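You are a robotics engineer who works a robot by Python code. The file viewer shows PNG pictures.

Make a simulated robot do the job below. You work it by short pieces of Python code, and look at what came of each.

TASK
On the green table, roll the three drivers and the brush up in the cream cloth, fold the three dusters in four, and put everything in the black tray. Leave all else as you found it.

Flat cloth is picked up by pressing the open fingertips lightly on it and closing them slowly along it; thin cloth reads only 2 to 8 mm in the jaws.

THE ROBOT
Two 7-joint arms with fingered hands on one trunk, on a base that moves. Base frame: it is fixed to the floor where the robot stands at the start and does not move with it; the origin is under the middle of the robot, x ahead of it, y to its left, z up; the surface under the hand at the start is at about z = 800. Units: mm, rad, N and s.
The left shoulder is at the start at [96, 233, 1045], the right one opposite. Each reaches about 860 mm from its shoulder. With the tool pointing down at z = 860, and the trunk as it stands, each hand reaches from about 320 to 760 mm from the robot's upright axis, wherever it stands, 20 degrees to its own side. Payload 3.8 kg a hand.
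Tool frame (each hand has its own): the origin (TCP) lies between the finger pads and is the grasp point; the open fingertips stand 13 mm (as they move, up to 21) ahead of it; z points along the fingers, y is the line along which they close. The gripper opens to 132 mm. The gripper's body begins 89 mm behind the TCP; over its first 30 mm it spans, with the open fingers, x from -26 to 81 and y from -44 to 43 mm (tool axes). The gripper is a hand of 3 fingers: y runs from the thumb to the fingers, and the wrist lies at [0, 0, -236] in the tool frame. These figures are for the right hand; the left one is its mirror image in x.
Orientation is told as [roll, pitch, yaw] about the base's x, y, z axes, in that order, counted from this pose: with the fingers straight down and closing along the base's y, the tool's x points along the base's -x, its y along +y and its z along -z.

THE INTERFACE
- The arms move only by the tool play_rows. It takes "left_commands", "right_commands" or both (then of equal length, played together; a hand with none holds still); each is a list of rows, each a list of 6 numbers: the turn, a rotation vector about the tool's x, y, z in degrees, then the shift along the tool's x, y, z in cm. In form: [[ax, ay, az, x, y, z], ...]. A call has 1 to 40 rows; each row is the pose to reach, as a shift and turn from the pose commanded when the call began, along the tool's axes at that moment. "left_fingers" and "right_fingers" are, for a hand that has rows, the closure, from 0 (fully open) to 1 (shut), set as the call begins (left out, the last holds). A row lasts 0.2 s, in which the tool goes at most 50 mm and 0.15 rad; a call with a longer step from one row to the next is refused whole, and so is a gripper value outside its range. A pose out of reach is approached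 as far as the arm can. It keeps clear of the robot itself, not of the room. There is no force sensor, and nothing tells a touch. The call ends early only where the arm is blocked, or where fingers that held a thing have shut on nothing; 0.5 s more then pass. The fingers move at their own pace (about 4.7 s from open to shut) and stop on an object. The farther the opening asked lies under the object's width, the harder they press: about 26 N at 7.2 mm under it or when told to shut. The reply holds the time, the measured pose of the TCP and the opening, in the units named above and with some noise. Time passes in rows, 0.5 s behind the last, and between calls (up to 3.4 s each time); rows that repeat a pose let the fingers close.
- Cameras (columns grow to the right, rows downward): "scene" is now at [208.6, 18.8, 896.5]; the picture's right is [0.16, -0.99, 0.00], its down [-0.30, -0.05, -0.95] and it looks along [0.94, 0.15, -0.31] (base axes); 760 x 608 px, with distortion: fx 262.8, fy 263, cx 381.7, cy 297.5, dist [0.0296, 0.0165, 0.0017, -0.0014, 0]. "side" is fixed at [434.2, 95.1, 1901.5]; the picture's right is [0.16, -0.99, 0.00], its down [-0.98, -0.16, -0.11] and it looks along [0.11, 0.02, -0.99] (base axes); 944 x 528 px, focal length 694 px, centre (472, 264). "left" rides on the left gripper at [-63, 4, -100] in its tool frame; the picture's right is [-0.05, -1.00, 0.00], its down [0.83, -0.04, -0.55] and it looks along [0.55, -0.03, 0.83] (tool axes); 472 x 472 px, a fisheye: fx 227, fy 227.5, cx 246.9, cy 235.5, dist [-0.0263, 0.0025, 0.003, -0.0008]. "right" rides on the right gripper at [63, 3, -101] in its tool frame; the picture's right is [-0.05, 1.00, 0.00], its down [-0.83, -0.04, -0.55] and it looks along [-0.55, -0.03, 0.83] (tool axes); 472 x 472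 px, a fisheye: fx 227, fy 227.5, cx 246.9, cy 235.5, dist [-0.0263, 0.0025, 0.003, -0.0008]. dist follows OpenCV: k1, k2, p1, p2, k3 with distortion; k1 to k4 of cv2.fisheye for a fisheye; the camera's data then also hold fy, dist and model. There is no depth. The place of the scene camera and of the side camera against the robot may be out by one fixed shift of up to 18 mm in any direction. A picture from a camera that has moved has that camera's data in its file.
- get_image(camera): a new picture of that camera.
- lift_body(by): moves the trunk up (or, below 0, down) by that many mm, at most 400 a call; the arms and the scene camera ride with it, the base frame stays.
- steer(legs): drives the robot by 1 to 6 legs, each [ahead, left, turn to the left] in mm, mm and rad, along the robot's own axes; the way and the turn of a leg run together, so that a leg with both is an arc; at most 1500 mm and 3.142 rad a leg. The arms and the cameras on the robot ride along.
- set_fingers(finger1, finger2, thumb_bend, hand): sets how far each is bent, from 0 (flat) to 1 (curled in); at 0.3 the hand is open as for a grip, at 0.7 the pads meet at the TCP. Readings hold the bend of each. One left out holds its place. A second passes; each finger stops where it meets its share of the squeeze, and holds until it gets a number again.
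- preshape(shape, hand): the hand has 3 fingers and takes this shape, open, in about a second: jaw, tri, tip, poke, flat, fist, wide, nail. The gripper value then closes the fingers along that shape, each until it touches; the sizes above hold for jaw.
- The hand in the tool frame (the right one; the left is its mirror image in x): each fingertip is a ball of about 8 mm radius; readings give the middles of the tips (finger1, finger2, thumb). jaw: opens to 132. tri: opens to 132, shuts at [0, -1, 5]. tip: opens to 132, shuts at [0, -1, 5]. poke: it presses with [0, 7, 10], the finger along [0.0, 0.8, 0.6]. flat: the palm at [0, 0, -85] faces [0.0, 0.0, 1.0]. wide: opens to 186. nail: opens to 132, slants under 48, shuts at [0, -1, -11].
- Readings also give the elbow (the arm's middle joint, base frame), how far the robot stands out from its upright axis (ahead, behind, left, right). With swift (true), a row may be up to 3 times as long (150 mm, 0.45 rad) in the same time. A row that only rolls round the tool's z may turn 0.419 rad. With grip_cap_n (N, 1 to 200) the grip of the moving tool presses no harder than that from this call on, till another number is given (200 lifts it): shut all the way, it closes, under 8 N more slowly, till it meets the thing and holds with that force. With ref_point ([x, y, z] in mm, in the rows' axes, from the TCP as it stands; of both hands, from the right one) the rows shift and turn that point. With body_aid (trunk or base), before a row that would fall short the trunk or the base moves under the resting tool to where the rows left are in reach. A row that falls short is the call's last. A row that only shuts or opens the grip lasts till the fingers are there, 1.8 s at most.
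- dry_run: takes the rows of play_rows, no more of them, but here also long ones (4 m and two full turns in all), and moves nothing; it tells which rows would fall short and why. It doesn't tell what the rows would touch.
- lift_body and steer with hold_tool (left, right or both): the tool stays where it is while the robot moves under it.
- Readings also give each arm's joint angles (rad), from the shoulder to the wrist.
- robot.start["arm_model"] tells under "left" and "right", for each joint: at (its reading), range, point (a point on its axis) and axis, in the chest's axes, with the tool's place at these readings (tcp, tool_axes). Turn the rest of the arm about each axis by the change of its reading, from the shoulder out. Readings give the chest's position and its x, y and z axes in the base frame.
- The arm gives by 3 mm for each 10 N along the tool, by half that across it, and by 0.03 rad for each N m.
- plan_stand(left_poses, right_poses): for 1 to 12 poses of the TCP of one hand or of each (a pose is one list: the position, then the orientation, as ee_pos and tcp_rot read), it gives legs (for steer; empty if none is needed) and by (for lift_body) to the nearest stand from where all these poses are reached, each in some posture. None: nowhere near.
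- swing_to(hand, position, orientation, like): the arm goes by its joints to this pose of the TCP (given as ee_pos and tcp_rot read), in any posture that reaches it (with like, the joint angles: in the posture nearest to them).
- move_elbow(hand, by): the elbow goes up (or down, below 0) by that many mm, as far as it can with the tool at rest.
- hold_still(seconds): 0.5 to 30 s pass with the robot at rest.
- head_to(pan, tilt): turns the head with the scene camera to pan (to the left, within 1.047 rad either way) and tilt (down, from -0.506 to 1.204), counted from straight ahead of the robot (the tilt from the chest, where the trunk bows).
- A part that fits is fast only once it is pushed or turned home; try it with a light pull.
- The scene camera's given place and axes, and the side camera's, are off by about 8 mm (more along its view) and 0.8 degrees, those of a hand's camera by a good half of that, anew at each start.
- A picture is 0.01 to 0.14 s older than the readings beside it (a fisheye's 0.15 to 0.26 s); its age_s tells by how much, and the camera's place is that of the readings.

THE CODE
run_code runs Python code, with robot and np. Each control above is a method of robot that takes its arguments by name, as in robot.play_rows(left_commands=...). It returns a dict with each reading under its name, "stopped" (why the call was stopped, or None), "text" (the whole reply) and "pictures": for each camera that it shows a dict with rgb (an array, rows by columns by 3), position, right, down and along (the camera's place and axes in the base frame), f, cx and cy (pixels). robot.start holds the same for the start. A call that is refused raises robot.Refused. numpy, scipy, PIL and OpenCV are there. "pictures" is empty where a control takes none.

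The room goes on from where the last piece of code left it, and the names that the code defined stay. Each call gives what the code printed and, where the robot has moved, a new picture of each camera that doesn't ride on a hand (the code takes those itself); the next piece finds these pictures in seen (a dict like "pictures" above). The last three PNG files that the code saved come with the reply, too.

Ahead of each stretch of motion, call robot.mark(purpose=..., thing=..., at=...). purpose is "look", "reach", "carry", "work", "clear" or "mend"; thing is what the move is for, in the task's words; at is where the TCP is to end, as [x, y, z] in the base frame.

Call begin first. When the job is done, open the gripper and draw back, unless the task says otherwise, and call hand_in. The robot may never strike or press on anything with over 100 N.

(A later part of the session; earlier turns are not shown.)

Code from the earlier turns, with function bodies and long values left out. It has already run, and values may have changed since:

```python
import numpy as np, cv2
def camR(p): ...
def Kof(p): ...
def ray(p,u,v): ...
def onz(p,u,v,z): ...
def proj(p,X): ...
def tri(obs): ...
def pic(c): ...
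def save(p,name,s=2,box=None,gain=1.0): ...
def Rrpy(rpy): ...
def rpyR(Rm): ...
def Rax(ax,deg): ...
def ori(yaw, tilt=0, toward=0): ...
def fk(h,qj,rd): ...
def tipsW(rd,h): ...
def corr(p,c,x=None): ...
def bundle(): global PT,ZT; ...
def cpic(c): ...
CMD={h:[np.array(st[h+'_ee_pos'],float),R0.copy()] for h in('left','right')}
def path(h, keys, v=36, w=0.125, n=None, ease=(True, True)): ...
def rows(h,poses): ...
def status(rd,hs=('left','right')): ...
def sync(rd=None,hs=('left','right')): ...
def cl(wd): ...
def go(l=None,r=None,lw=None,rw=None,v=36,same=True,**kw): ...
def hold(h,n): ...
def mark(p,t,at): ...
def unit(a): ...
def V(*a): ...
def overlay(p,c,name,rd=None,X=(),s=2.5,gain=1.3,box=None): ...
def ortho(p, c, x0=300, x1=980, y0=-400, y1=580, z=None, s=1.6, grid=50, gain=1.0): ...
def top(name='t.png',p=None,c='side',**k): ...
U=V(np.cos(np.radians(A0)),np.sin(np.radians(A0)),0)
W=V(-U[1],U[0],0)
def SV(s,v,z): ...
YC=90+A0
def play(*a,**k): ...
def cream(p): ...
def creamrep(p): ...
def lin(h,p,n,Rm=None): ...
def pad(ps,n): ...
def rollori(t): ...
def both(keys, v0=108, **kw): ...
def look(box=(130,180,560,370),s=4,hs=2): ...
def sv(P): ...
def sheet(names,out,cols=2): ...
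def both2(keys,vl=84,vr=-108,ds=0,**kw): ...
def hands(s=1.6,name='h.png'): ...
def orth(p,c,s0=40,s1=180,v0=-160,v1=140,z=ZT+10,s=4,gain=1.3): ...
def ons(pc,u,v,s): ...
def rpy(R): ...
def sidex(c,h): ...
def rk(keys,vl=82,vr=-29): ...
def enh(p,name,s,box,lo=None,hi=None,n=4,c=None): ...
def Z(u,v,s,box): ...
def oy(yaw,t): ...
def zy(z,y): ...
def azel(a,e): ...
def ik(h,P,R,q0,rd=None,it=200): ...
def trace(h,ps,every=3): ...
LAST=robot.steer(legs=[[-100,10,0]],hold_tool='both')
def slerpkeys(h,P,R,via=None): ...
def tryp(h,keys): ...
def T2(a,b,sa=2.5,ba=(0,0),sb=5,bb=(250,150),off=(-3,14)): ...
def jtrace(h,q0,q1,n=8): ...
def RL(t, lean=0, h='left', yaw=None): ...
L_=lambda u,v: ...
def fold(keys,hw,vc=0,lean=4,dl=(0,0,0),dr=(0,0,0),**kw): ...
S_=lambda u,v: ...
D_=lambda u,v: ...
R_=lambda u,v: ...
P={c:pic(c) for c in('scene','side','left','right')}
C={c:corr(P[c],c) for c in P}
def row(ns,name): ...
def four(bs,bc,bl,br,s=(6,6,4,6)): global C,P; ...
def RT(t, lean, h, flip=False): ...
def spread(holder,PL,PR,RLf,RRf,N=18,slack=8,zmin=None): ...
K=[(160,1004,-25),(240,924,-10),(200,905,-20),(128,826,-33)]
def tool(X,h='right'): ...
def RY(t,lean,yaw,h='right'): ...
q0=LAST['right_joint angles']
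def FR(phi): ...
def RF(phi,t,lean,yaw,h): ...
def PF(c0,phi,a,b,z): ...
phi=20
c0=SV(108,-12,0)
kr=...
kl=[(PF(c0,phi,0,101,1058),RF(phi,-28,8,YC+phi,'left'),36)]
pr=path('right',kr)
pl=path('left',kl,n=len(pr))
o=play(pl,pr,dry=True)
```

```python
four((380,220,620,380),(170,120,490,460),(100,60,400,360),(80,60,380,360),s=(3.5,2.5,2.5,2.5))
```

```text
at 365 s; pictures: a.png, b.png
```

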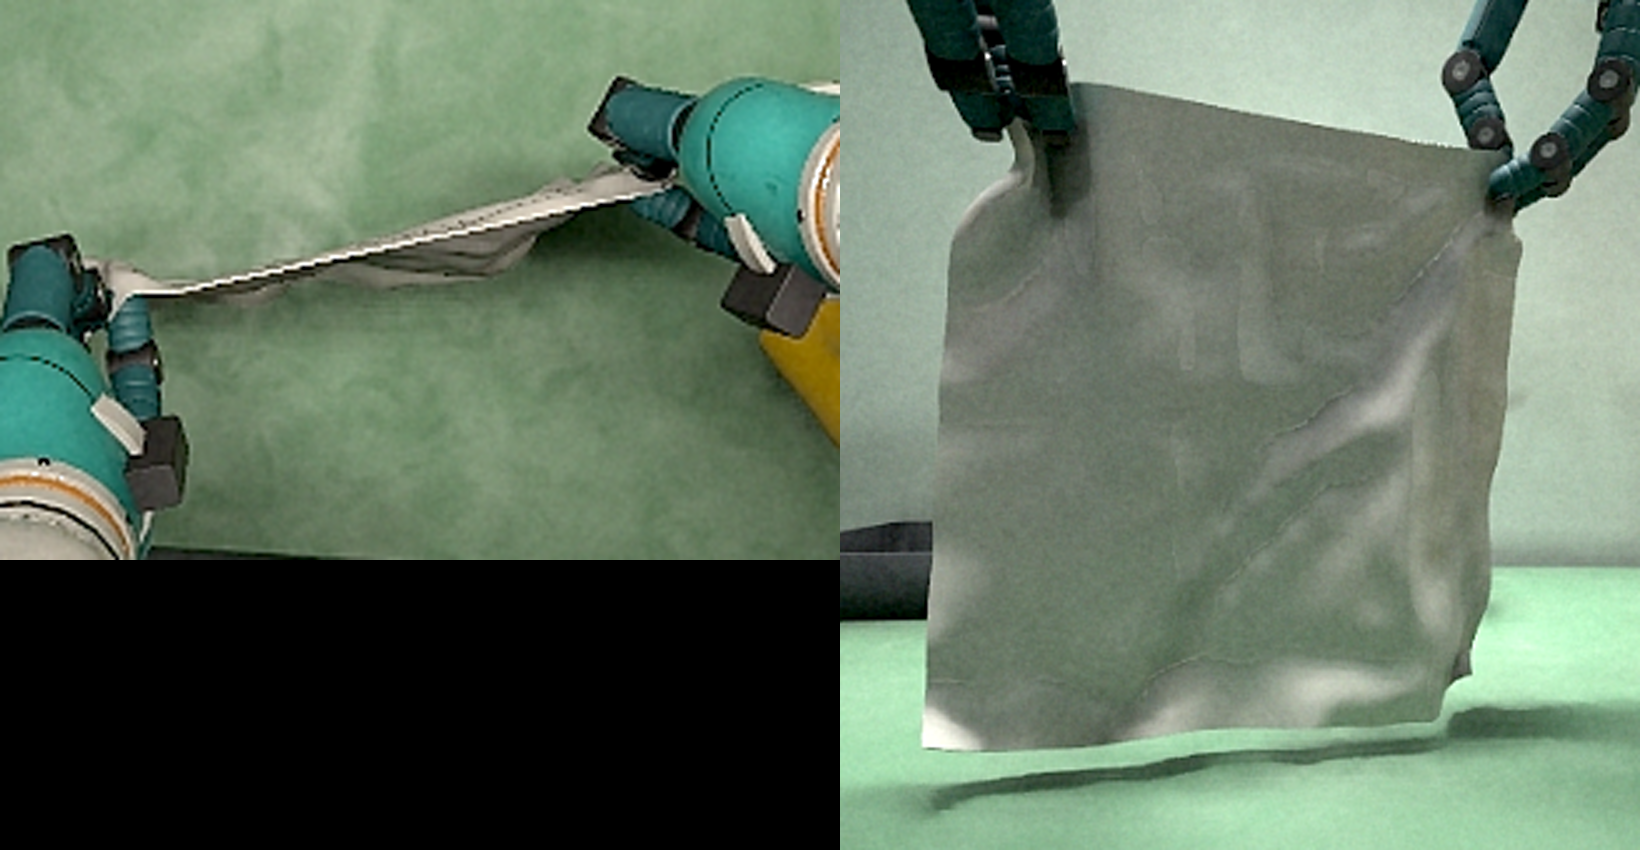

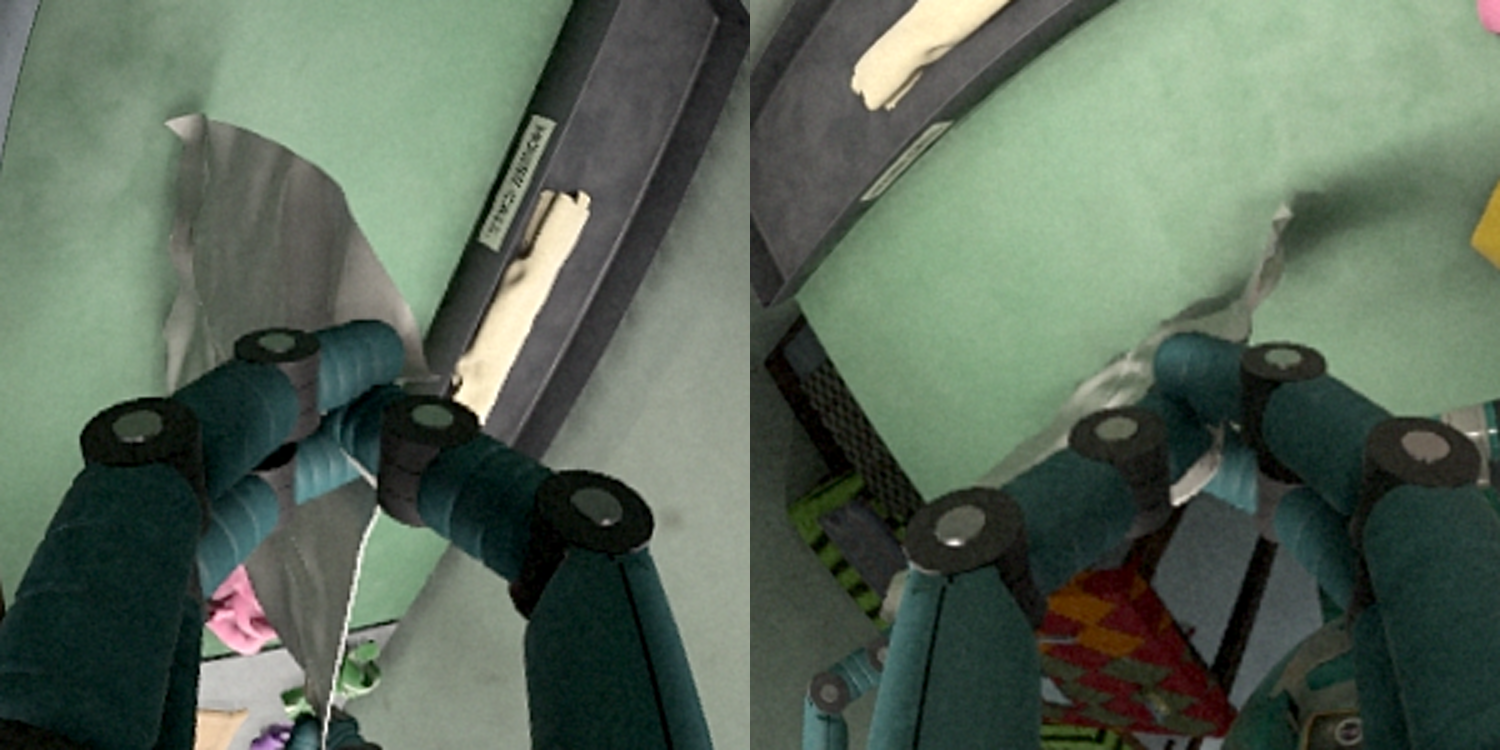

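```python
def ab(X):
    A,B=FR(phi);d=X-c0;return np.round([d@A,d@B,X[2]],1)
X,r=tri([(C['scene'],*Z(923-840,747,2.5,(170,120))),(C['left'],*Z(166,123,2.5,(100,60)))]);print('BL',ab(X),r)
X,r=tri([(C['scene'],*Z(1472-840,675,2.5,(170,120))),(C['right'],*Z(1285-750,205,2.5,(80,60)))]);print('BR',ab(X),r)
def ona(pc,u,v,a):
    A,B=FR(phi);o,d=ray(pc,u,v);t=(a-(o-c0)@A)/(d@A);return ab(o+t*d)
for uv in((1075,83),(1500,152),(950,250),(1520,240),(1100,742),(1300,726),(1440,718),(923,747)):
    print(uv,ona(C['scene'],*Z(uv[0]-840,uv[1],2.5,(170,120)),0))
```

```text
BL [ -0.9 129.  832.4] [0.016262459821988828, 0.016262459821945158]
BR [ 18.9 -90.6 823.8] [5.956657502874338, 5.956657502874353]
(1075, 83) [  -0.    82.1 1071.3]
(1500, 152) [  -0.  -100.7 1075. ]
(950, 250) [  -0.   122.3 1005. ]
(1520, 240) [  -0.  -112.1 1035. ]
(1100, 742) [  0.   73.5 823.7]
(1300, 726) [ -0.   -4.2 817.5]
(1440, 718) [ -0.  -70.1 811.3]
(923, 747) [ -0.  129.2 832. ]
at 365 s; pictures: none, as the robot has not moved
```

```python
def fold2(keys,hw,bc=0,dzl=0,dzr=3.5,dal=0,dar=0,yawR=YC,leanR=8,leanL=8,kR=1.0,**kw):
    # keys: (a,z,tilt,speed[,leanR])
    L_=[(PF(c0,phi,k[0]+dal,bc+hw,k[1]+(dzl if np.isscalar(dzl) else dzl[i])),RF(phi,k[2],leanL,YC+phi,'left'),k[3]) for i,k in enumerate(keys)]
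    R_=[(PF(c0,phi,k[0]+dar,bc-hw,k[1]+dzr),RF(phi,k[2]*kR,k[4] if len(k)>4 else leanR,yawR,'right'),k[3]) for k in keys]
    # one timing for both hands
    pl=path('left',L_);pr=path('right',R_);N=max(len(pl),len(pr))
    return path('left',L_,n=N),path('right',R_,n=N)
keys=[(10,1045,-26,14),(64,1017,-22,18),(112,973,-17,20),(158,928,-12,18)]
pl,pr=fold2(keys,100,dzl=-7,yawR=-200,leanR=15,kR=0.55)
for a,b in zip(pl,pr):print(ab(a[0]),ab(b[0]))
o=play(pl,pr,dry=True)
if 'every row' in o['text']:
    mark('work','white duster',pl[-1][0]);play(pl,pr)
    four((350,160,620,360),(170,250,490,460),(60,0,400,340),(80,0,420,340),s=(3.3,2.5,2.2,2.2))
```

```text
[   5.1  100.5 1046.2] [   7.8 -100.2 1050.7]
[  13.7   99.8 1034.4] [  19.6  -99.7 1042. ]
[  28.2   99.7 1026.5] [  35.1  -99.7 1034.7]
[  46.    99.8 1019.2] [  51.8  -99.9 1027.4]
[  63.1  100.  1010.6] [  67.2 -100.  1018.3]
[ 78.1 100.  998.9] [  81.5 -100.  1006.3]
[ 92.8 100.  985. ] [  95.6 -100.   992.8]
[107.  100.  970.9] [ 109.1 -100.   979.3]
[121.2 100.  957.2] [ 123. -100.  966.]
[136.7 100.  942. ] [ 137.8 -100.   951.4]
[150.2 100.  928.7] [ 150.6 -100.   938.8]
[158. 100. 921.] [ 158.  -100.   931.5]
every row is in reach
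left fingertips at the last pose, as now bent (base frame): [[604.0, 248.0, 915.0], [609.0, 224.0, 917.0], [607.0, 237.0, 919.0]]
right fingertips at the last pose, as now bent (base frame): [[701.0, 53.0, 926.0], [677.0, 57.0, 926.0], [690.0, 58.0, 928.0]]
left [606.9, 237.0, 920.9] err [-0.6 -0.1 -0.1] [0.2 0.1 0. ] w 0.0 tips [[-12.2, 0.0, 5.1], [11.9, 5.0, 5.4], [0.1, 0.9, 2.8]] q [2.21, 1.2, -1.39, 1.68, -1.48, 1.44, 1.31]
right [689.5, 55.3, 931.7] err [-0.9  0.2  0.2] [-0.  -0.1 -0.1] w 0.0 tips [[11.9, 0.0, 4.5], [-12.2, 4.4, 6.5], [-0.4, -2.5, 3.6]] q [2.39, 0.61, -1.72, 0.77, 2.25, -1.4, 2.6]
at 368 s; pictures: scene, side, a.png, b.png
```

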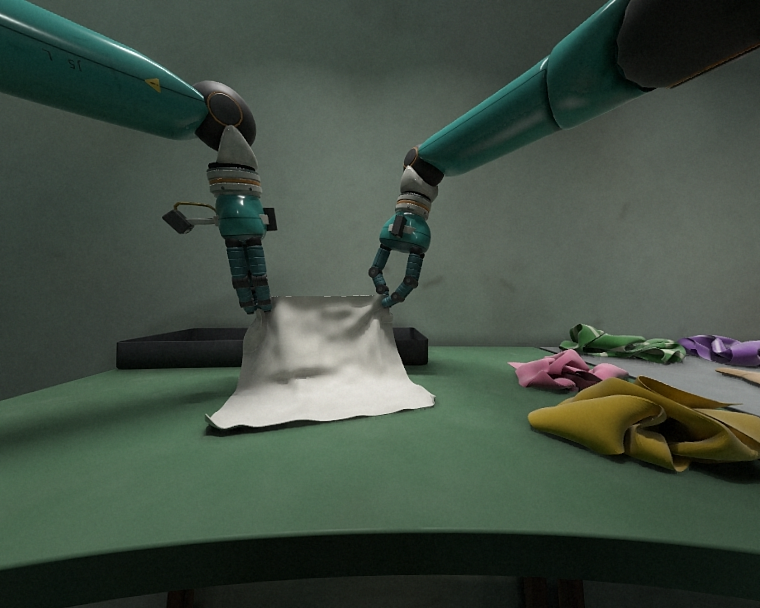

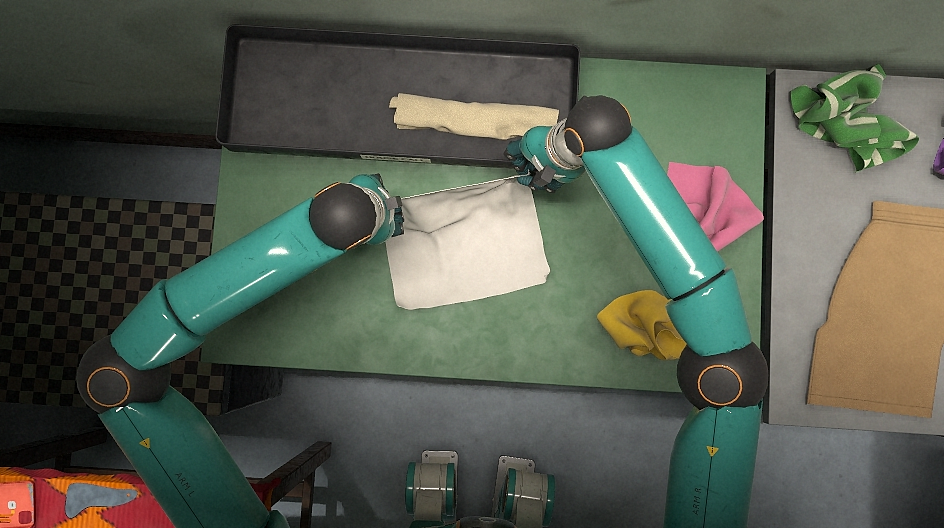

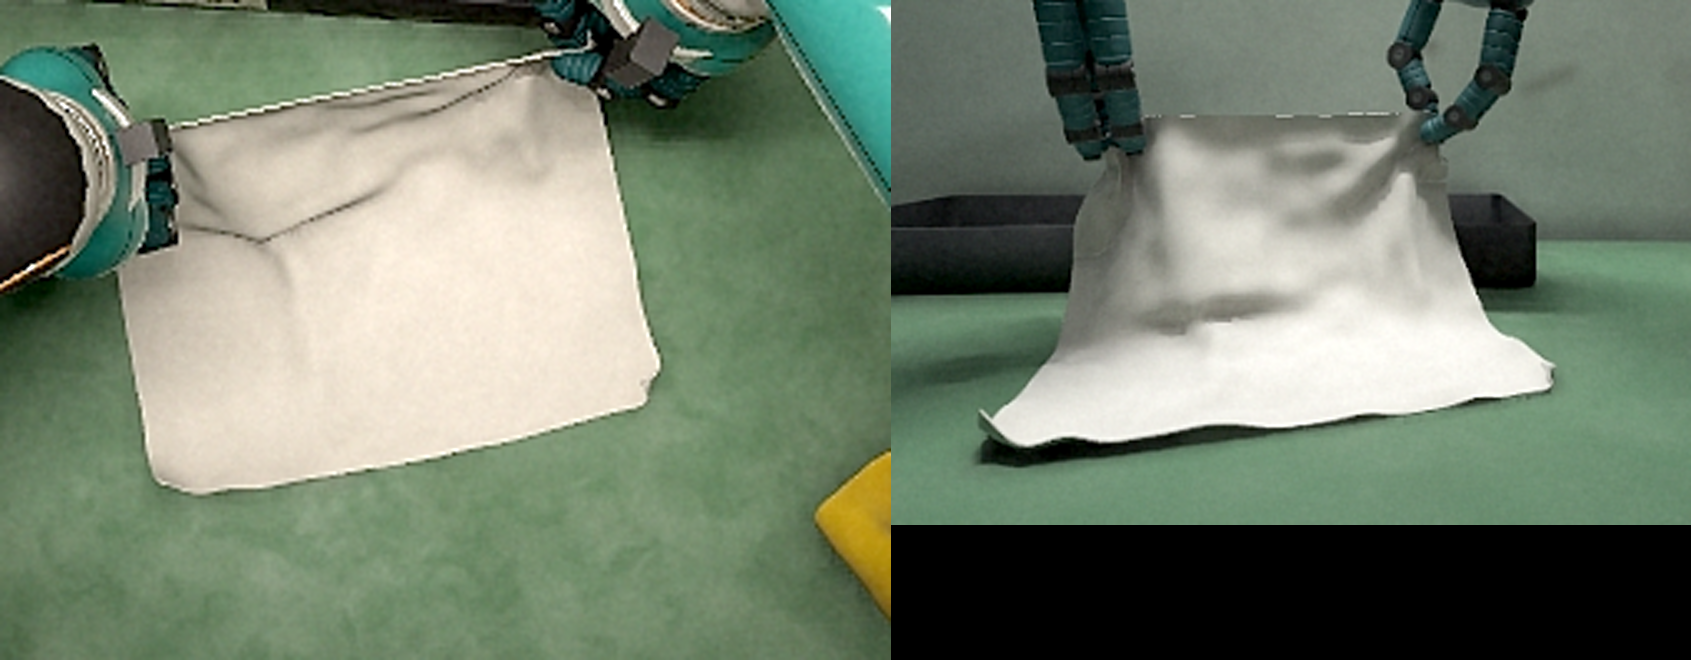

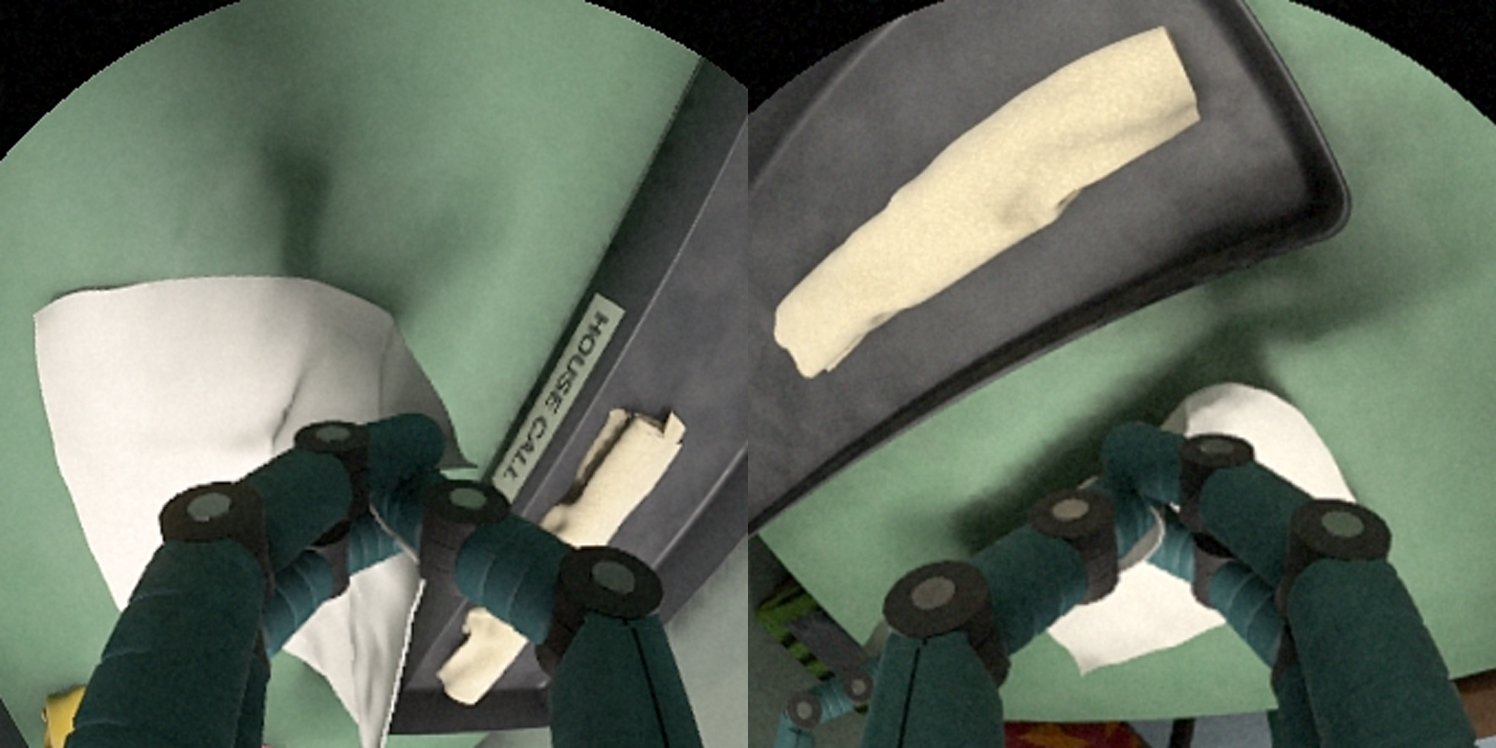

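```python
for n,uv in(('BL',(155,478)),('b1',(200,493)),('b2',(400,460)),('b3',(640,405)),('BR2',(660,365)),('Rside',(630,240)),('Lside',(125,300)),('Lside2',(145,440))):
    u,v=Z(*uv,3.3,(350,160));print('side',n,ab(onz(C['side'],u+2,v+1.2,808)))
for n,uv in(('b1',(1020,446)),('b2',(1230,426)),('b3',(1545,392)),('Lside',(1030,380)),('Rside',(1505,338))):
    u,v=Z(uv[0]-891,uv[1],2.5,(170,250));print('scene',n,ab(onz(C['scene'],u+.6,v,807)))
for n,uv in(('BL',(35,318)),('b1',(50,430)),('b2',(118,605)),('Lside',(130,284)),('Lside2',(250,277))):
    u,v=Z(*uv,2.2,(60,0));print('left',n,ab(onz(C['left'],u,v,806)))
```

```text
side BL [ 22.8 132.8 808. ]
side b1 [ 10.2 114.  808. ]
side b2 [  0.2  18.2 808. ]
side b3 [ -4.8 -99.3 808. ]
side BR2 [  11.1 -113.8  808. ]
side Rside [  73.  -116.6  808. ]
side Lside [109.1 125.  808. ]
side Lside2 [ 41.6 132.8 808. ]
scene b1 [ 30.7 120.7 807. ]
scene b2 [ 16.3  42.9 807. ]
scene b3 [ -0.4 -99.2 807. ]
scene Lside [103.2 130.4 807. ]
scene Rside [  73.  -116.7  807. ]
left BL [ 12.3 125.9 806. ]
left b1 [  2.7  68.2 806. ]
left b2 [ -3.4 -64.  806. ]
left Lside [ 62.3 131.3 806. ]
left Lside2 [114.  126.7 806. ]
at 368 s; pictures: none, as the robot has not moved
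```

```python
def fold3(keys,hw,yawR,leanL=8,kR=1.0):
    # keys: (a,z,tilt,speed,bc,da(left minus centre),dzl,leanR)
    L_=[(PF(c0,phi,k[0]+k[5],k[4]+hw,k[1]+k[6]),RF(phi,k[2],leanL,YC+phi,'left'),k[3]) for k in keys]
    R_=[(PF(c0,phi,k[0]-k[5],k[4]-hw,k[1]+3.5),RF(phi,k[2]*kR,k[7],yawR,'right'),k[3]) for k in keys]
    N=max(len(path('left',L_)),len(path('right',R_)))
    return path('left',L_,n=N),path('right',R_,n=N)
keys=[(132,924,-13,16,1,1,-7,16),(98,914,-18,20,2,2.5,-6,18),(64,896,-24,20,4,4,-5,20),(38,868,-30,18,5,5,-3,23),(24,842,-34,14,6,5.5,-1,25),(20,828,-36,8,6,5.5,-1,26)]
pl,pr=fold3(keys,99.5,-200,kR=0.58)
trace('right',pr,2)
o=play(pl,pr,dry=True)
if 'every row' in o['text']:
    mark('work','white duster',pl[-1][0]);play(pl,pr)
    four((350,160,620,360),(150,290,490,470),(60,0,400,340),(80,0,420,340),s=(3.3,2.8,2.2,2.2))
```

```text
1 [2.4, 0.77, -1.73, 1.08, 2.23, -1.29, 2.71] 0.0 elbow [ 443. -234. 1155.] wrist [ 661.  -29. 1152.]
3 [2.41, 0.94, -1.74, 1.41, 2.19, -1.12, 2.81] 0.0 elbow [ 430. -287. 1163.] wrist [ 619.  -56. 1135.]
5 [2.41, 1.07, -1.77, 1.65, 2.11, -0.96, 2.89] 0.0 elbow [ 417. -326. 1162.] wrist [ 579.  -81. 1111.]
7 [2.37, 1.15, -1.79, 1.82, 2.03, -0.81, 2.92] 0.0 elbow [ 408. -354. 1152.] wrist [ 553. -103. 1078.]
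9 [2.32, 1.2, -1.82, 1.9, 1.96, -0.7, 2.94] 0.0 elbow [ 404. -368. 1142.] wrist [ 537. -117. 1049.]
11 [2.29, 1.21, -1.84, 1.93, 1.92, -0.63, 2.94] 0.0 elbow [ 403. -374. 1134.] wrist [ 531. -124. 1030.]
every row is in reach
left fingertips at the last pose, as now bent (base frame): [[483.0, 199.0, 822.0], [488.0, 175.0, 822.0], [485.0, 187.0, 825.0]]
right fingertips at the last pose, as now bent (base frame): [[569.0, 1.0, 827.0], [545.0, 4.0, 825.0], [557.0, 5.0, 829.0]]
left [483.5, 187.5, 826.9] err [-1.1  0.4 -0.1] [-0.  -0.1  0. ] w 0.0 tips [[-12.2, 0.0, 5.1], [11.9, 5.0, 5.4], [0.1, 0.9, 2.8]] q [2.1, 1.13, -1.58, 2.47, -2.21, 1.56, 2.19]
right [556.1, 1.3, 832.1] err [-1.  -0.2  0.6] [-0.1  0.1  0.3] w 0.0 tips [[11.9, 0.0, 4.5], [-12.2, 4.4, 6.5], [0.3, -2.5, 2.5]] q [2.31, 1.2, -1.87, 1.93, 1.95, -0.61, 2.92]
at 372 s; pictures: scene, side, a.png, b.png
```

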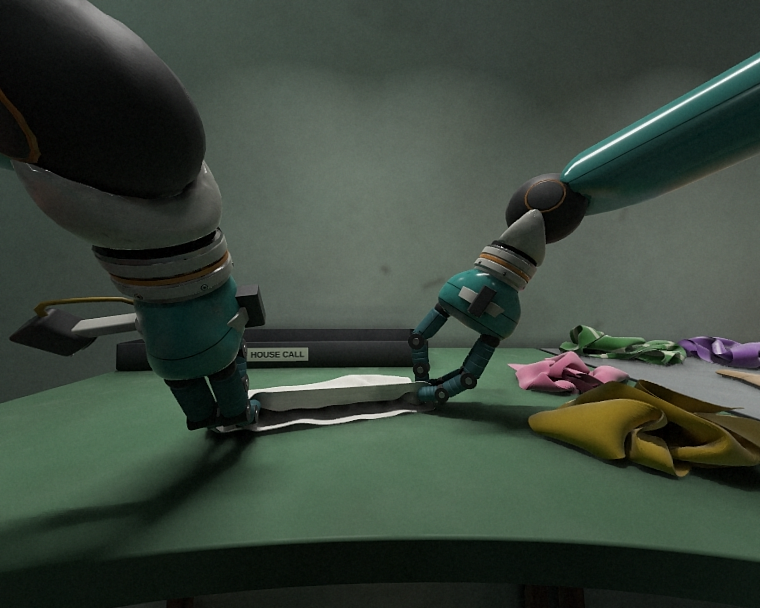

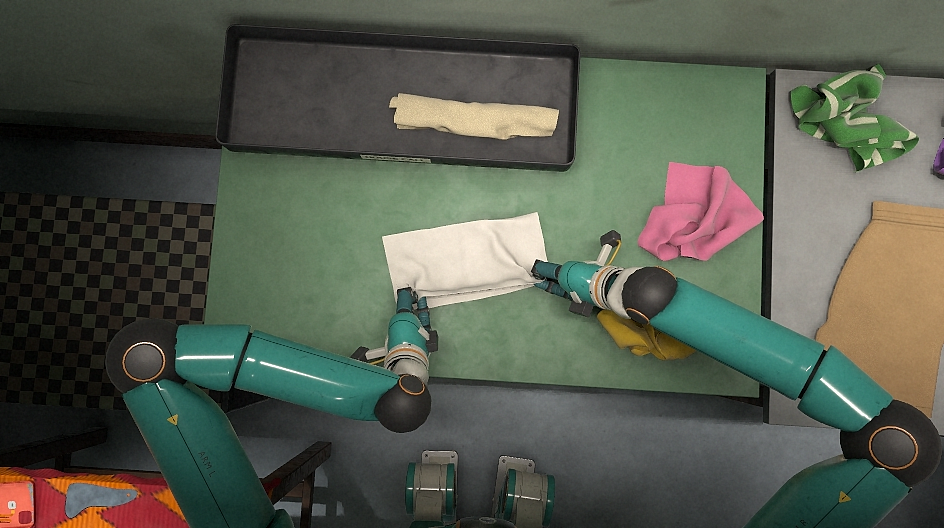

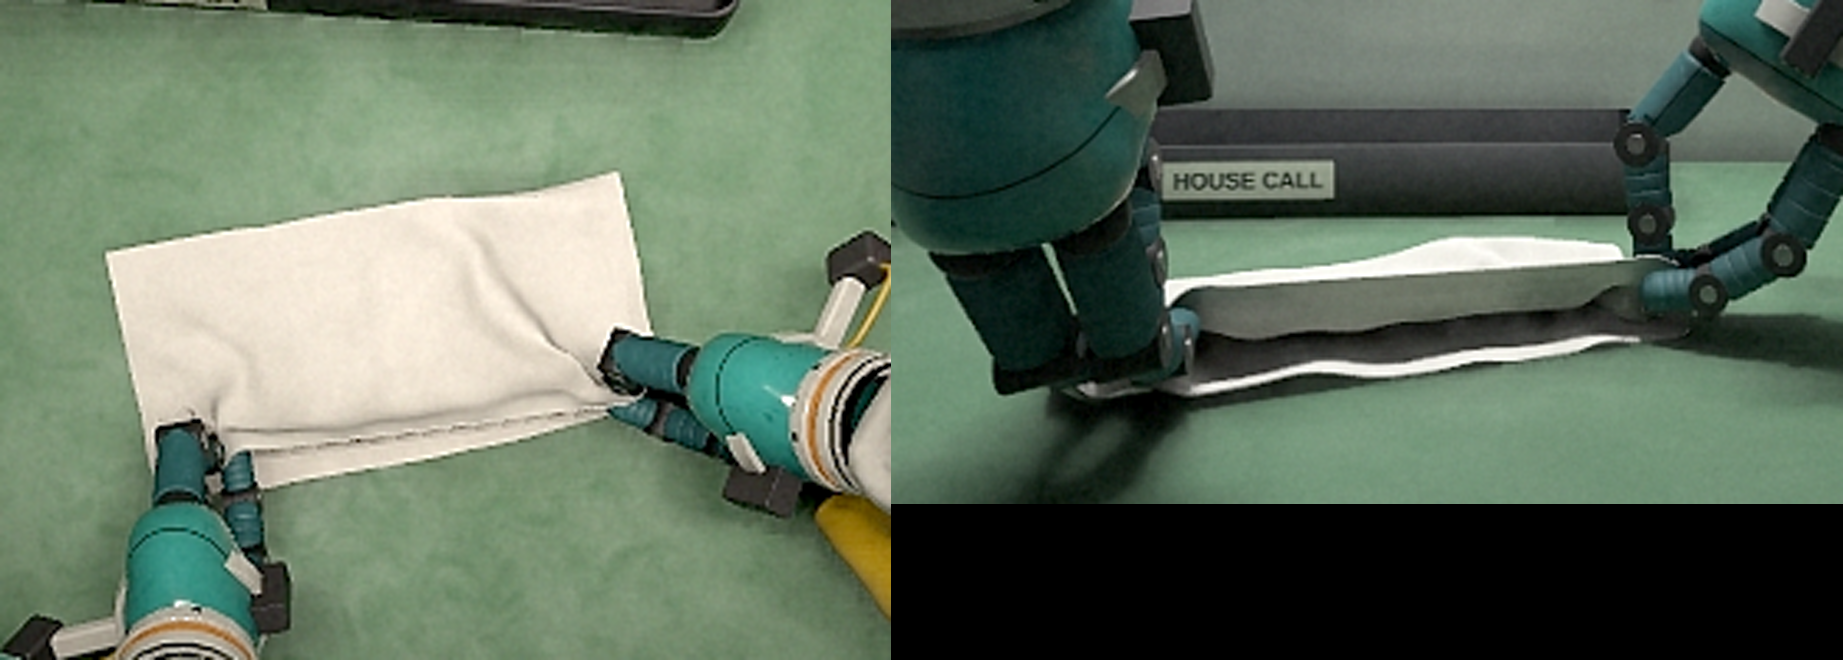

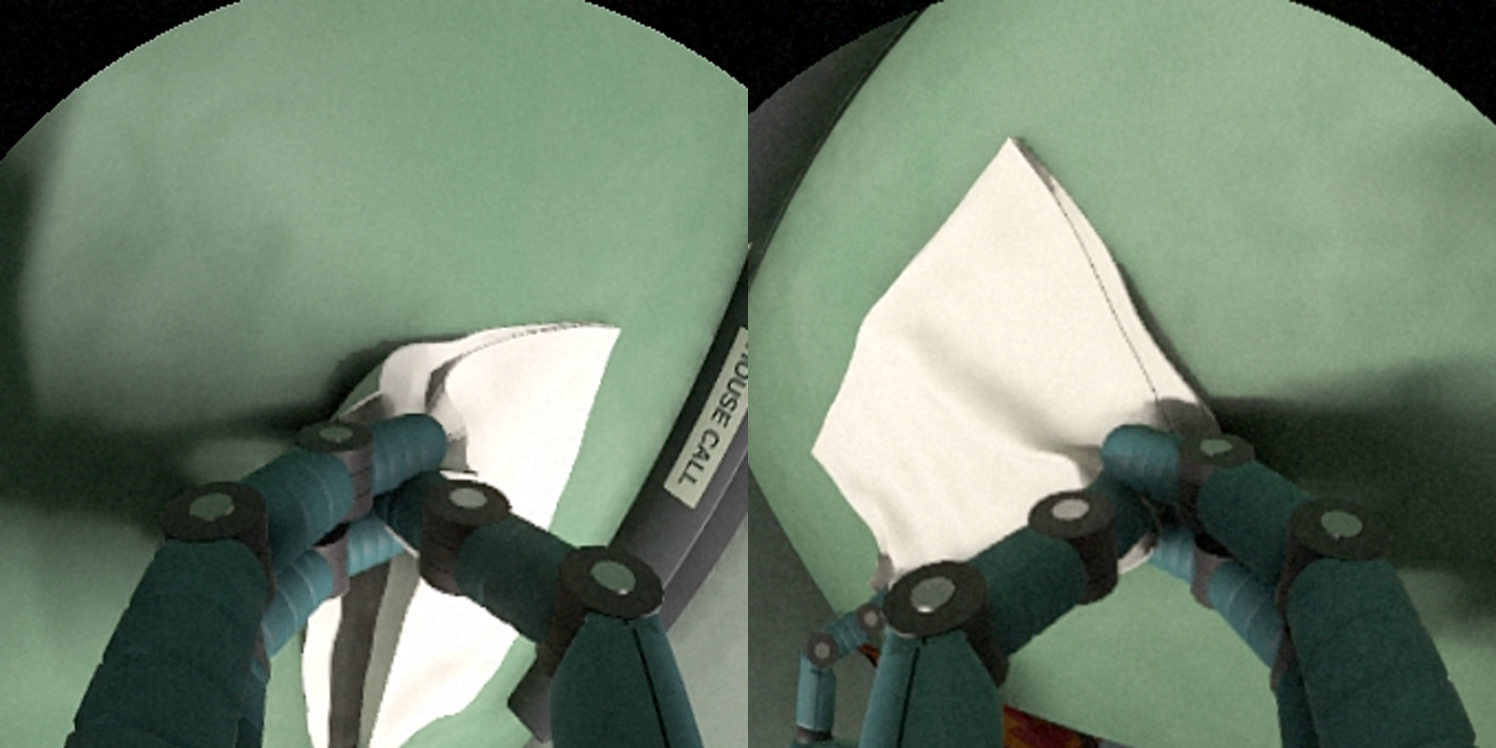

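```python
print(LAST['text'][:1800])
A,B=FR(phi)
pL,RL0=CMD['left'];pR,RR0=CMD['right']
zR=RR0[:,2]
kl=[(pL-4*A+V(0,0,0),RF(phi,-35,8,YC+phi,'left'),1.6),(pL-14*A+V(0,0,6),RF(phi,-31,8,YC+phi,'left'),6),(pL-26*A+V(0,0,26),RF(phi,-25,8,YC+phi,'left'),14),(pL-28*A+20*B+V(0,0,70),RF(phi,-12,6,YC+phi-12,'left'),28)]
kr=[(pR-1*A-1*B+V(0,0,1),None,0.66),(pR-6*A-6*B+V(0,0,10),None,6),(pR-12*A-14*B+V(0,0,32),RF(phi,-18,22,-196,'right'),15),(pR-16*A-22*B+V(0,0,76),RF(phi,-10,14,-180,'right'),28)]
pl=path('left',kl);pr=path('right',kr);N=max(len(pl),len(pr));pl=path('left',kl,n=N);pr=path('right',kr,n=N)
for a,b in zip(pl,pr):print(ab(a[0]),ab(b[0]))
o=play(pl,pr,dry=True)
if 'every row' in o['text']:
    mark('clear','white duster',pl[-1][0]);play(pl,pr,lw=22,rw=22)
    four((350,160,620,360),(150,290,490,470),(60,0,400,340),(80,0,420,340),s=(3.3,2.8,2.2,2.2))
```

```text
clock: 370.3
left_ee_pos: [483.5, 187.5, 826.9]
left_tcp_rot: [-0.634, 0.114, 1.916]
left_grip_width: 0.0
left_shape: jaw
left_bend: [0.73, 0.71, 0.7]
left_fingertips: [[-12.2, 0.0, 5.1], [11.9, 5.0, 5.4], [0.1, 0.9, 2.8]]
left_joint angles: [2.101, 1.126, -1.585, 2.47, -2.213, 1.557, 2.194]
left_elbow: [359.0, 448.0, 1095.9]
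right_ee_pos: [556.1, 1.3, 832.1]
right_tcp_rot: [-0.571, -0.035, 2.892]
right_grip_width: 0.0
right_shape: jaw
right_bend: [0.73, 0.71, 0.7]
right_fingertips: [[11.9, 0.0, 4.5], [-12.2, 4.4, 6.5], [0.3, -2.5, 2.5]]
right_joint angles: [2.307, 1.199, -1.873, 1.93, 1.948, -0.614, 2.918]
right_elbow: [403.0, -371.2, 1141.2]
left joints allow a turn about the tool's z of: [5.76, -1.222]
right joints allow a turn about the tool's z of: [0.698, -5.934]
trunk travel left (down, up): [-335.0, 147.0]
robot x, y, heading: [26.7, 16.2, 0.081]
stands out: [590.0, 280.0, 480.0, 490.0]
chest position: [74.1, 20.0, 1037.3]
chest axes: [[0.8632, 0.0665, -0.5004], [-0.0768, 0.997, 0.0001], [0.4989, 0.0383, 0.8658]]
head pan, tilt: [-0.002, 0.0]
[ 24.5 105.5 827. ] [ 14.3 -93.7 831.7]
[ 22.8 105.5 827. ] [ 13.9 -94.1 832.1]
[ 20.  105.5 827.4] [ 13.  -94.9 833.1]
[ 14.8 105.5 830.5] [ 10.3 -97.6 837.7]
[  8.4 105.3 836.5] [   6.9 -101.4  845.9]
[  0.8 105.1 849.5] [   2.9 -106.7  860.8]
[ -2.5 109.6 865.5] [   0.9 -110.5  877.6]
[ -2.8 119.  884.9] [  -0.6 -113.7  896.2]
[ -2.5 125.5 897. ] [  -1.5 -115.5  907.5]
every row is in reach
left fingertips at the last pose, as now bent (base frame): [[449.0, 206.0, 892.0], [449.0, 181.0, 892.0], [450.0, 194.0, 895.0]]
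right fingertips at the last pose, as now bent (base frame): [[563.0, -24.0, 904.0], [540.0, -28.0, 900.0], [551.0, -23.0, 905.0]]
left [450.1, 193.3, 897.6] err [-0.7 -0.4  0.6] [-0.2  0.1  0. ] w 21.8 tips [[-11.9, 19.0, 5.2], [12.6, 19.2, 5.3], [0.3, -19.7, 3.7]] q [2.26, 1.32, -1.4, 2.29, -1.47, 1.44, 1.61]
right [550.7, -25.2, 907.7] err [-1.  -0.   0.2] [0.2 0.2 0.2] w 23.2 tips [[12.1, 19.5, 4.9], [-11.6, 18.7, 5.7], [-0.1, -19.6, 3.4]] q [2.52, 1.16, -1.82, 1.83, 2.07, -1.06, 2.66]
at 374 s; pictures: scene, side, a.png, b.png
```

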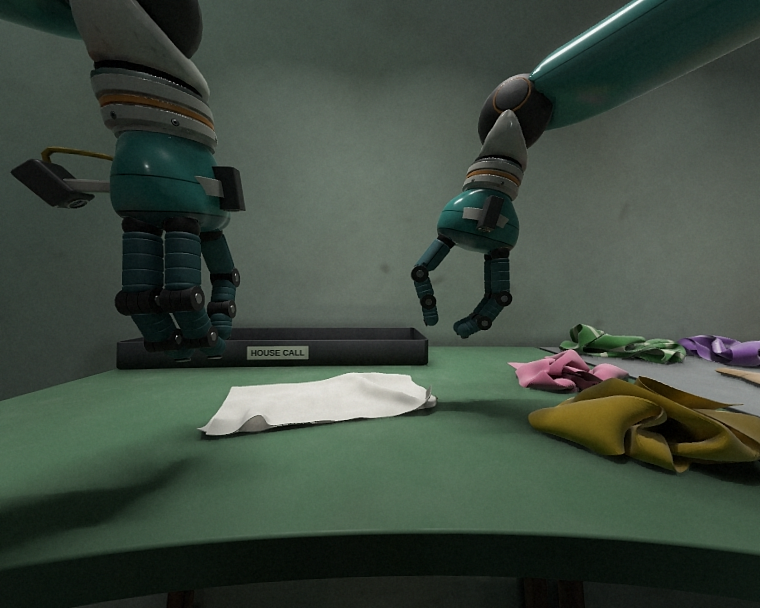

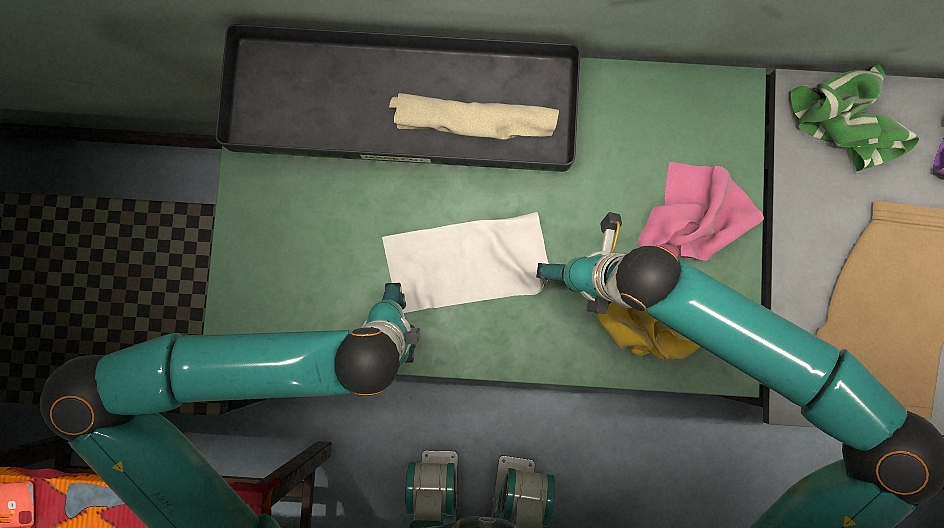

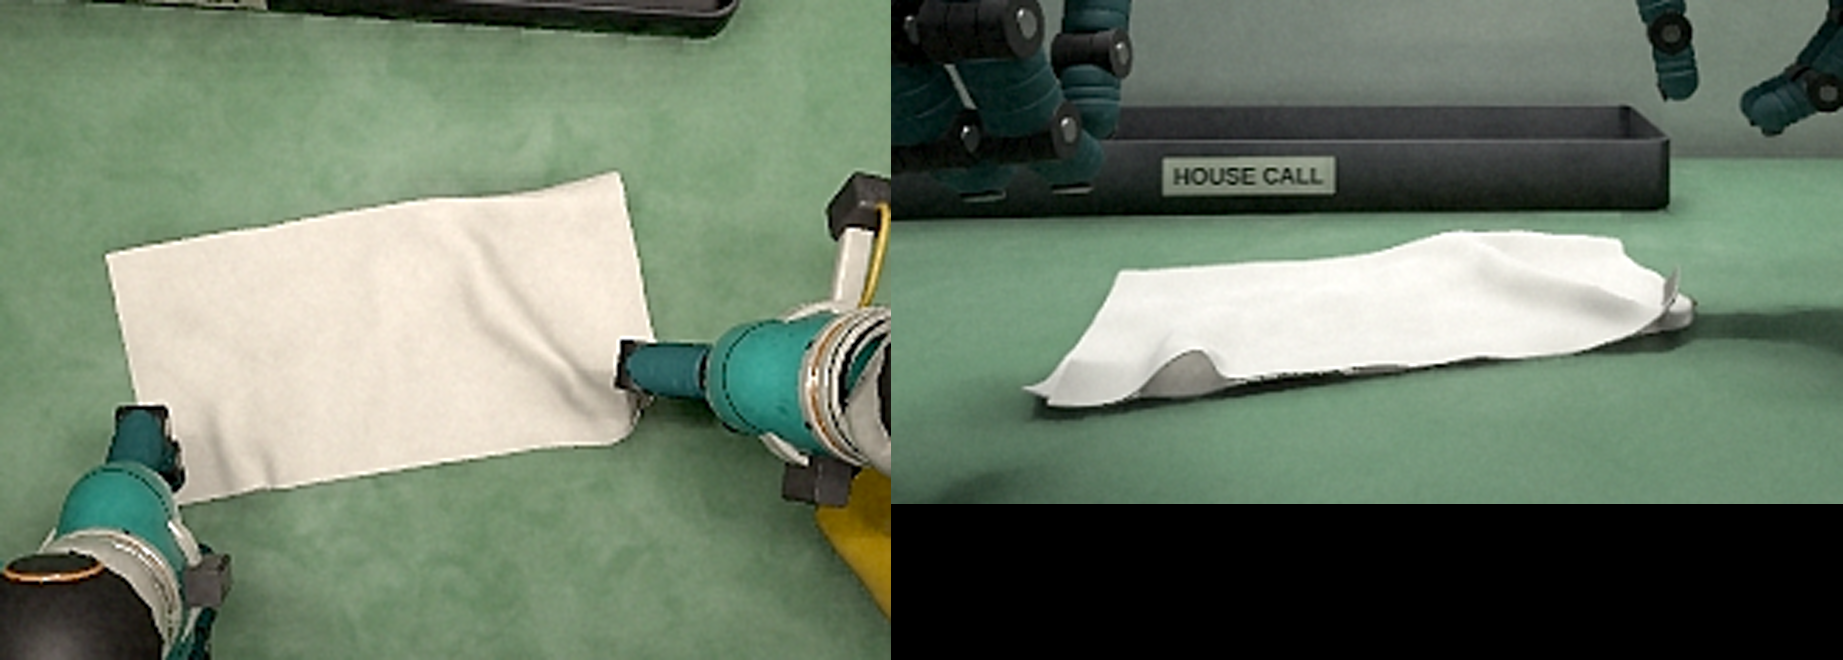

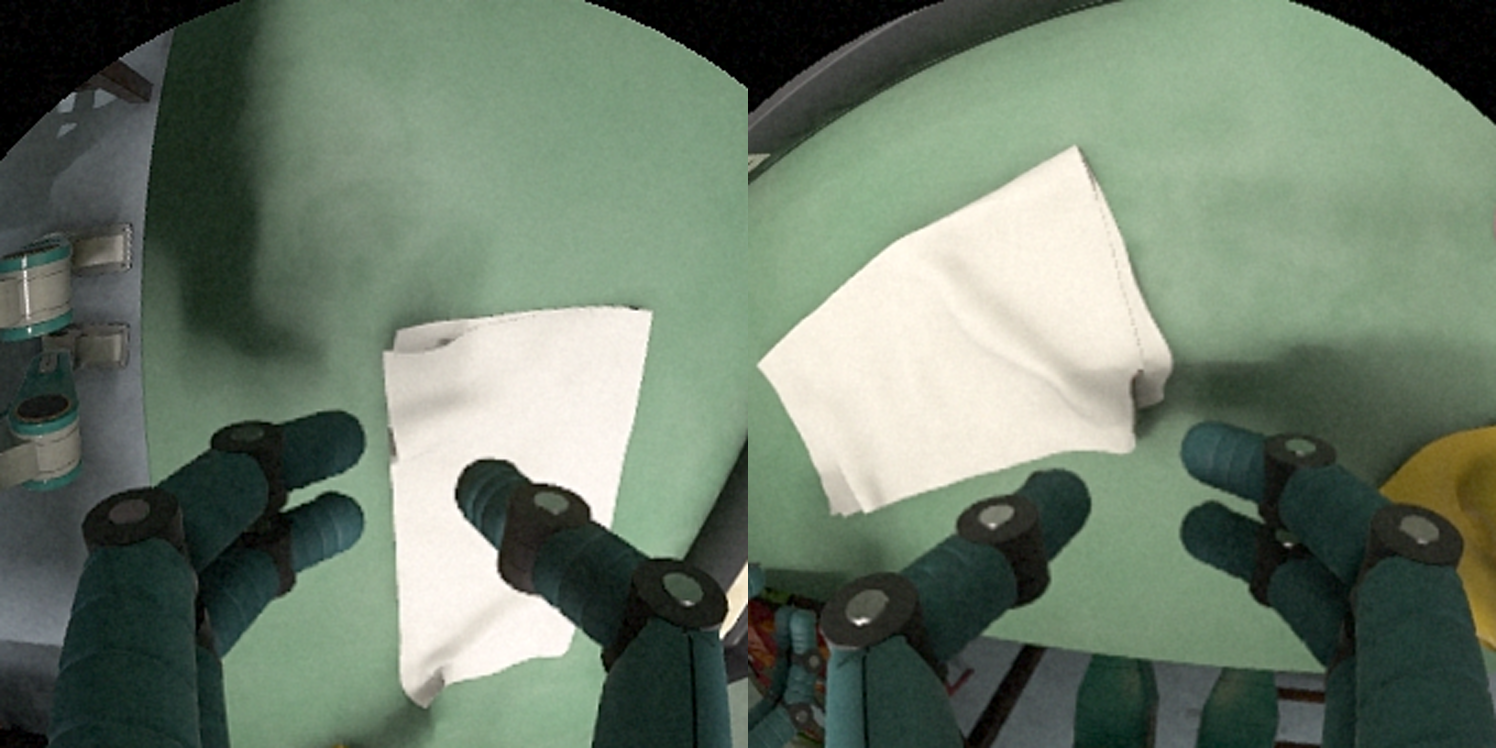

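```python
enh(P['side'],'a.png',3,(130,360,620,528),lo=0,hi=130,c='side')
enh(P['left'],'b.png',4,(0,0,200,260),lo=0,hi=130,c='left')
for n,uv in(('FL',(107,255)),('FR',(620,172)),('Fm',(365,208)),('Nm',(400,468)),('N2',(600,445)),('N1',(200,499)),('L',(135,390)),('R',(650,320))):
    u,v=Z(*uv,3.3,(350,160));print('side',n,ab(onz(C['side'],u+2,v+1.2,809)))
for n,uv in(('FL',(652,311)),('NLlow',(396,330)),('NLtop',(384,351)),('Nm',(396,540)),('Fm',(622,500))):
    u,v=Z(*uv,2.2,(60,0));print('left',n,ab(onz(C['left'],u,v,808)))
for n,uv in(('FR',(1078,146)),('Rlow',(1172,365)),('Rtop',(1142,360)),('NR',(1135,450)),('FL',(757,365)),('Nm',(1000,459))):
    u,v=Z(uv[0]-748,uv[1],2.2,(80,0));print('right',n,ab(onz(C['right'],u,v,808)))
```

```text
side FL [132.3 127.8 809. ]
side FR [ 106. -121.  809.]
side Fm [121.6   2.3 809. ]
side Nm [ -3.5  19.2 809. ]
side N2 [-18.2 -75.5 809. ]
side N1 [  7.4 114.7 809. ]
side L [ 65.8 131.3 809. ]
side R [  33.1 -115.1  809. ]
left FL [133.9 128.  808. ]
left NLlow [ 14.  136.6 808. ]
left NLtop [  7.9 129.1 808. ]
left Nm [ -3.6  33.7 808. ]
left Fm [125.6  18.7 808. ]
right FR [ 118.5 -112.2  808. ]
right Rlow [  15.  -106.9  808. ]
right Rtop [ 21.6 -95.7 808. ]
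right NR [-15.1 -75.1 808. ]
right FL [145.1 159.1 808. ]
right Nm [  4.1  -4.6 808. ]
at 374 s; pictures: a.png, b.png
```

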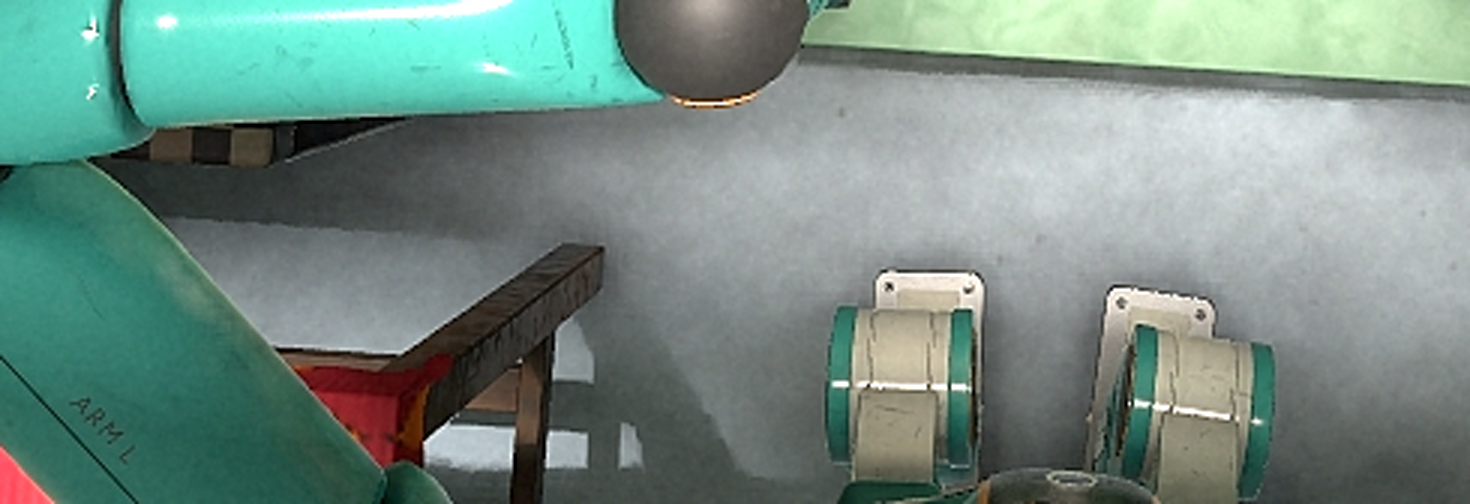

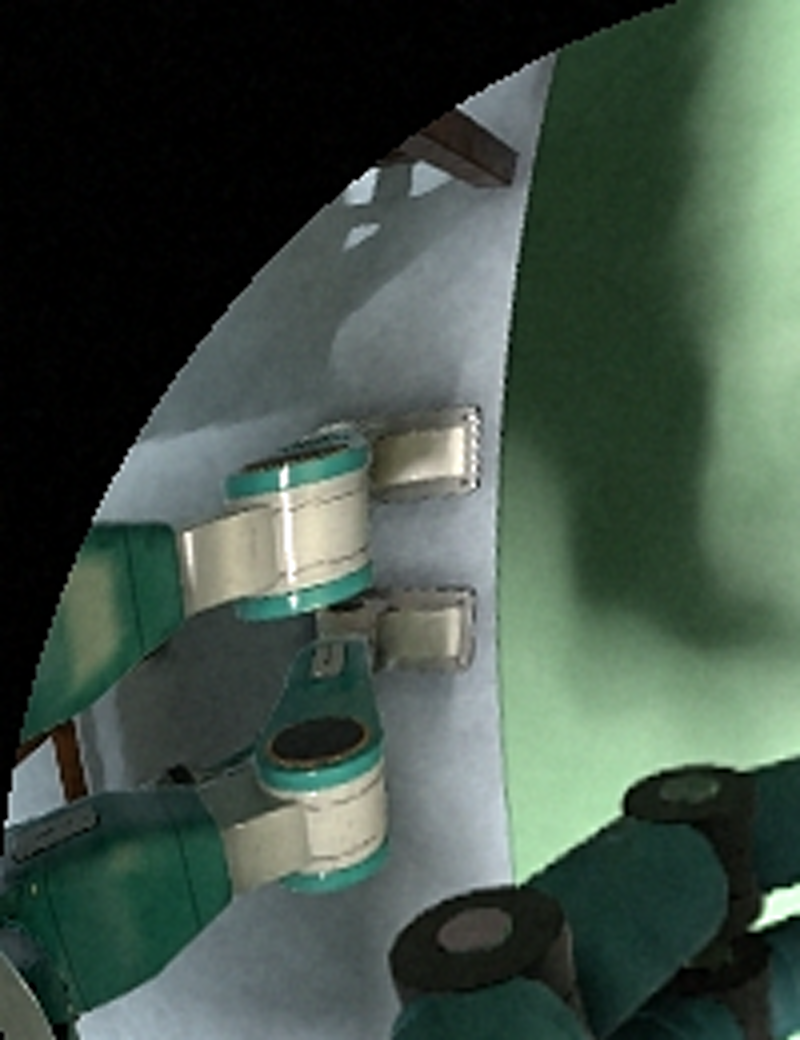

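```python
for n,uv,z in(('benchfoot',(603,248),0),('benchfoot2',(603,280),0),('seatcorner',(450,358),450),('seatcorner',(450,358),600),('footL',(877,272),15),('footLr',(985,272),15),('footR',(1215,298),15),('kneeL',(828,385),400),('kneeR',(1275,410),400)):
    print(n,np.round(onz(C['side'],*Z(*uv,3,(130,360)),z)))
print('left cam foot',np.round(onz(C['left'],*Z(513,185,4,(0,0)),0)),np.round(onz(C['left'],*Z(480,408,4,(0,0)),15)))
o,d=ray(C['side'],*Z(450,358,3,(130,360)));f=onz(C['side'],*Z(603,250,3,(130,360)),0);t=((f-o)[:2]@d[:2])/(d[:2]@d[:2]);print('seat',np.round(o+t*d))
```

```text
benchfoot [106. 416.   0.]
benchfoot2 [ 79. 411.   0.]
seatcorner [ 97. 428. 450.]
seatcorner [132. 394. 600.]
footL [127. 171.  15.]
footLr [142.  77.  15.]
footR [ 152. -128.   15.]
kneeL [109. 176. 400.]
kneeR [ 141. -136.  400.]
left cam foot [ 88. 422.   0.] [107. 172.  15.]
seat [107. 418. 493.]
at 374 s; pictures: none, as the robot has not moved
```

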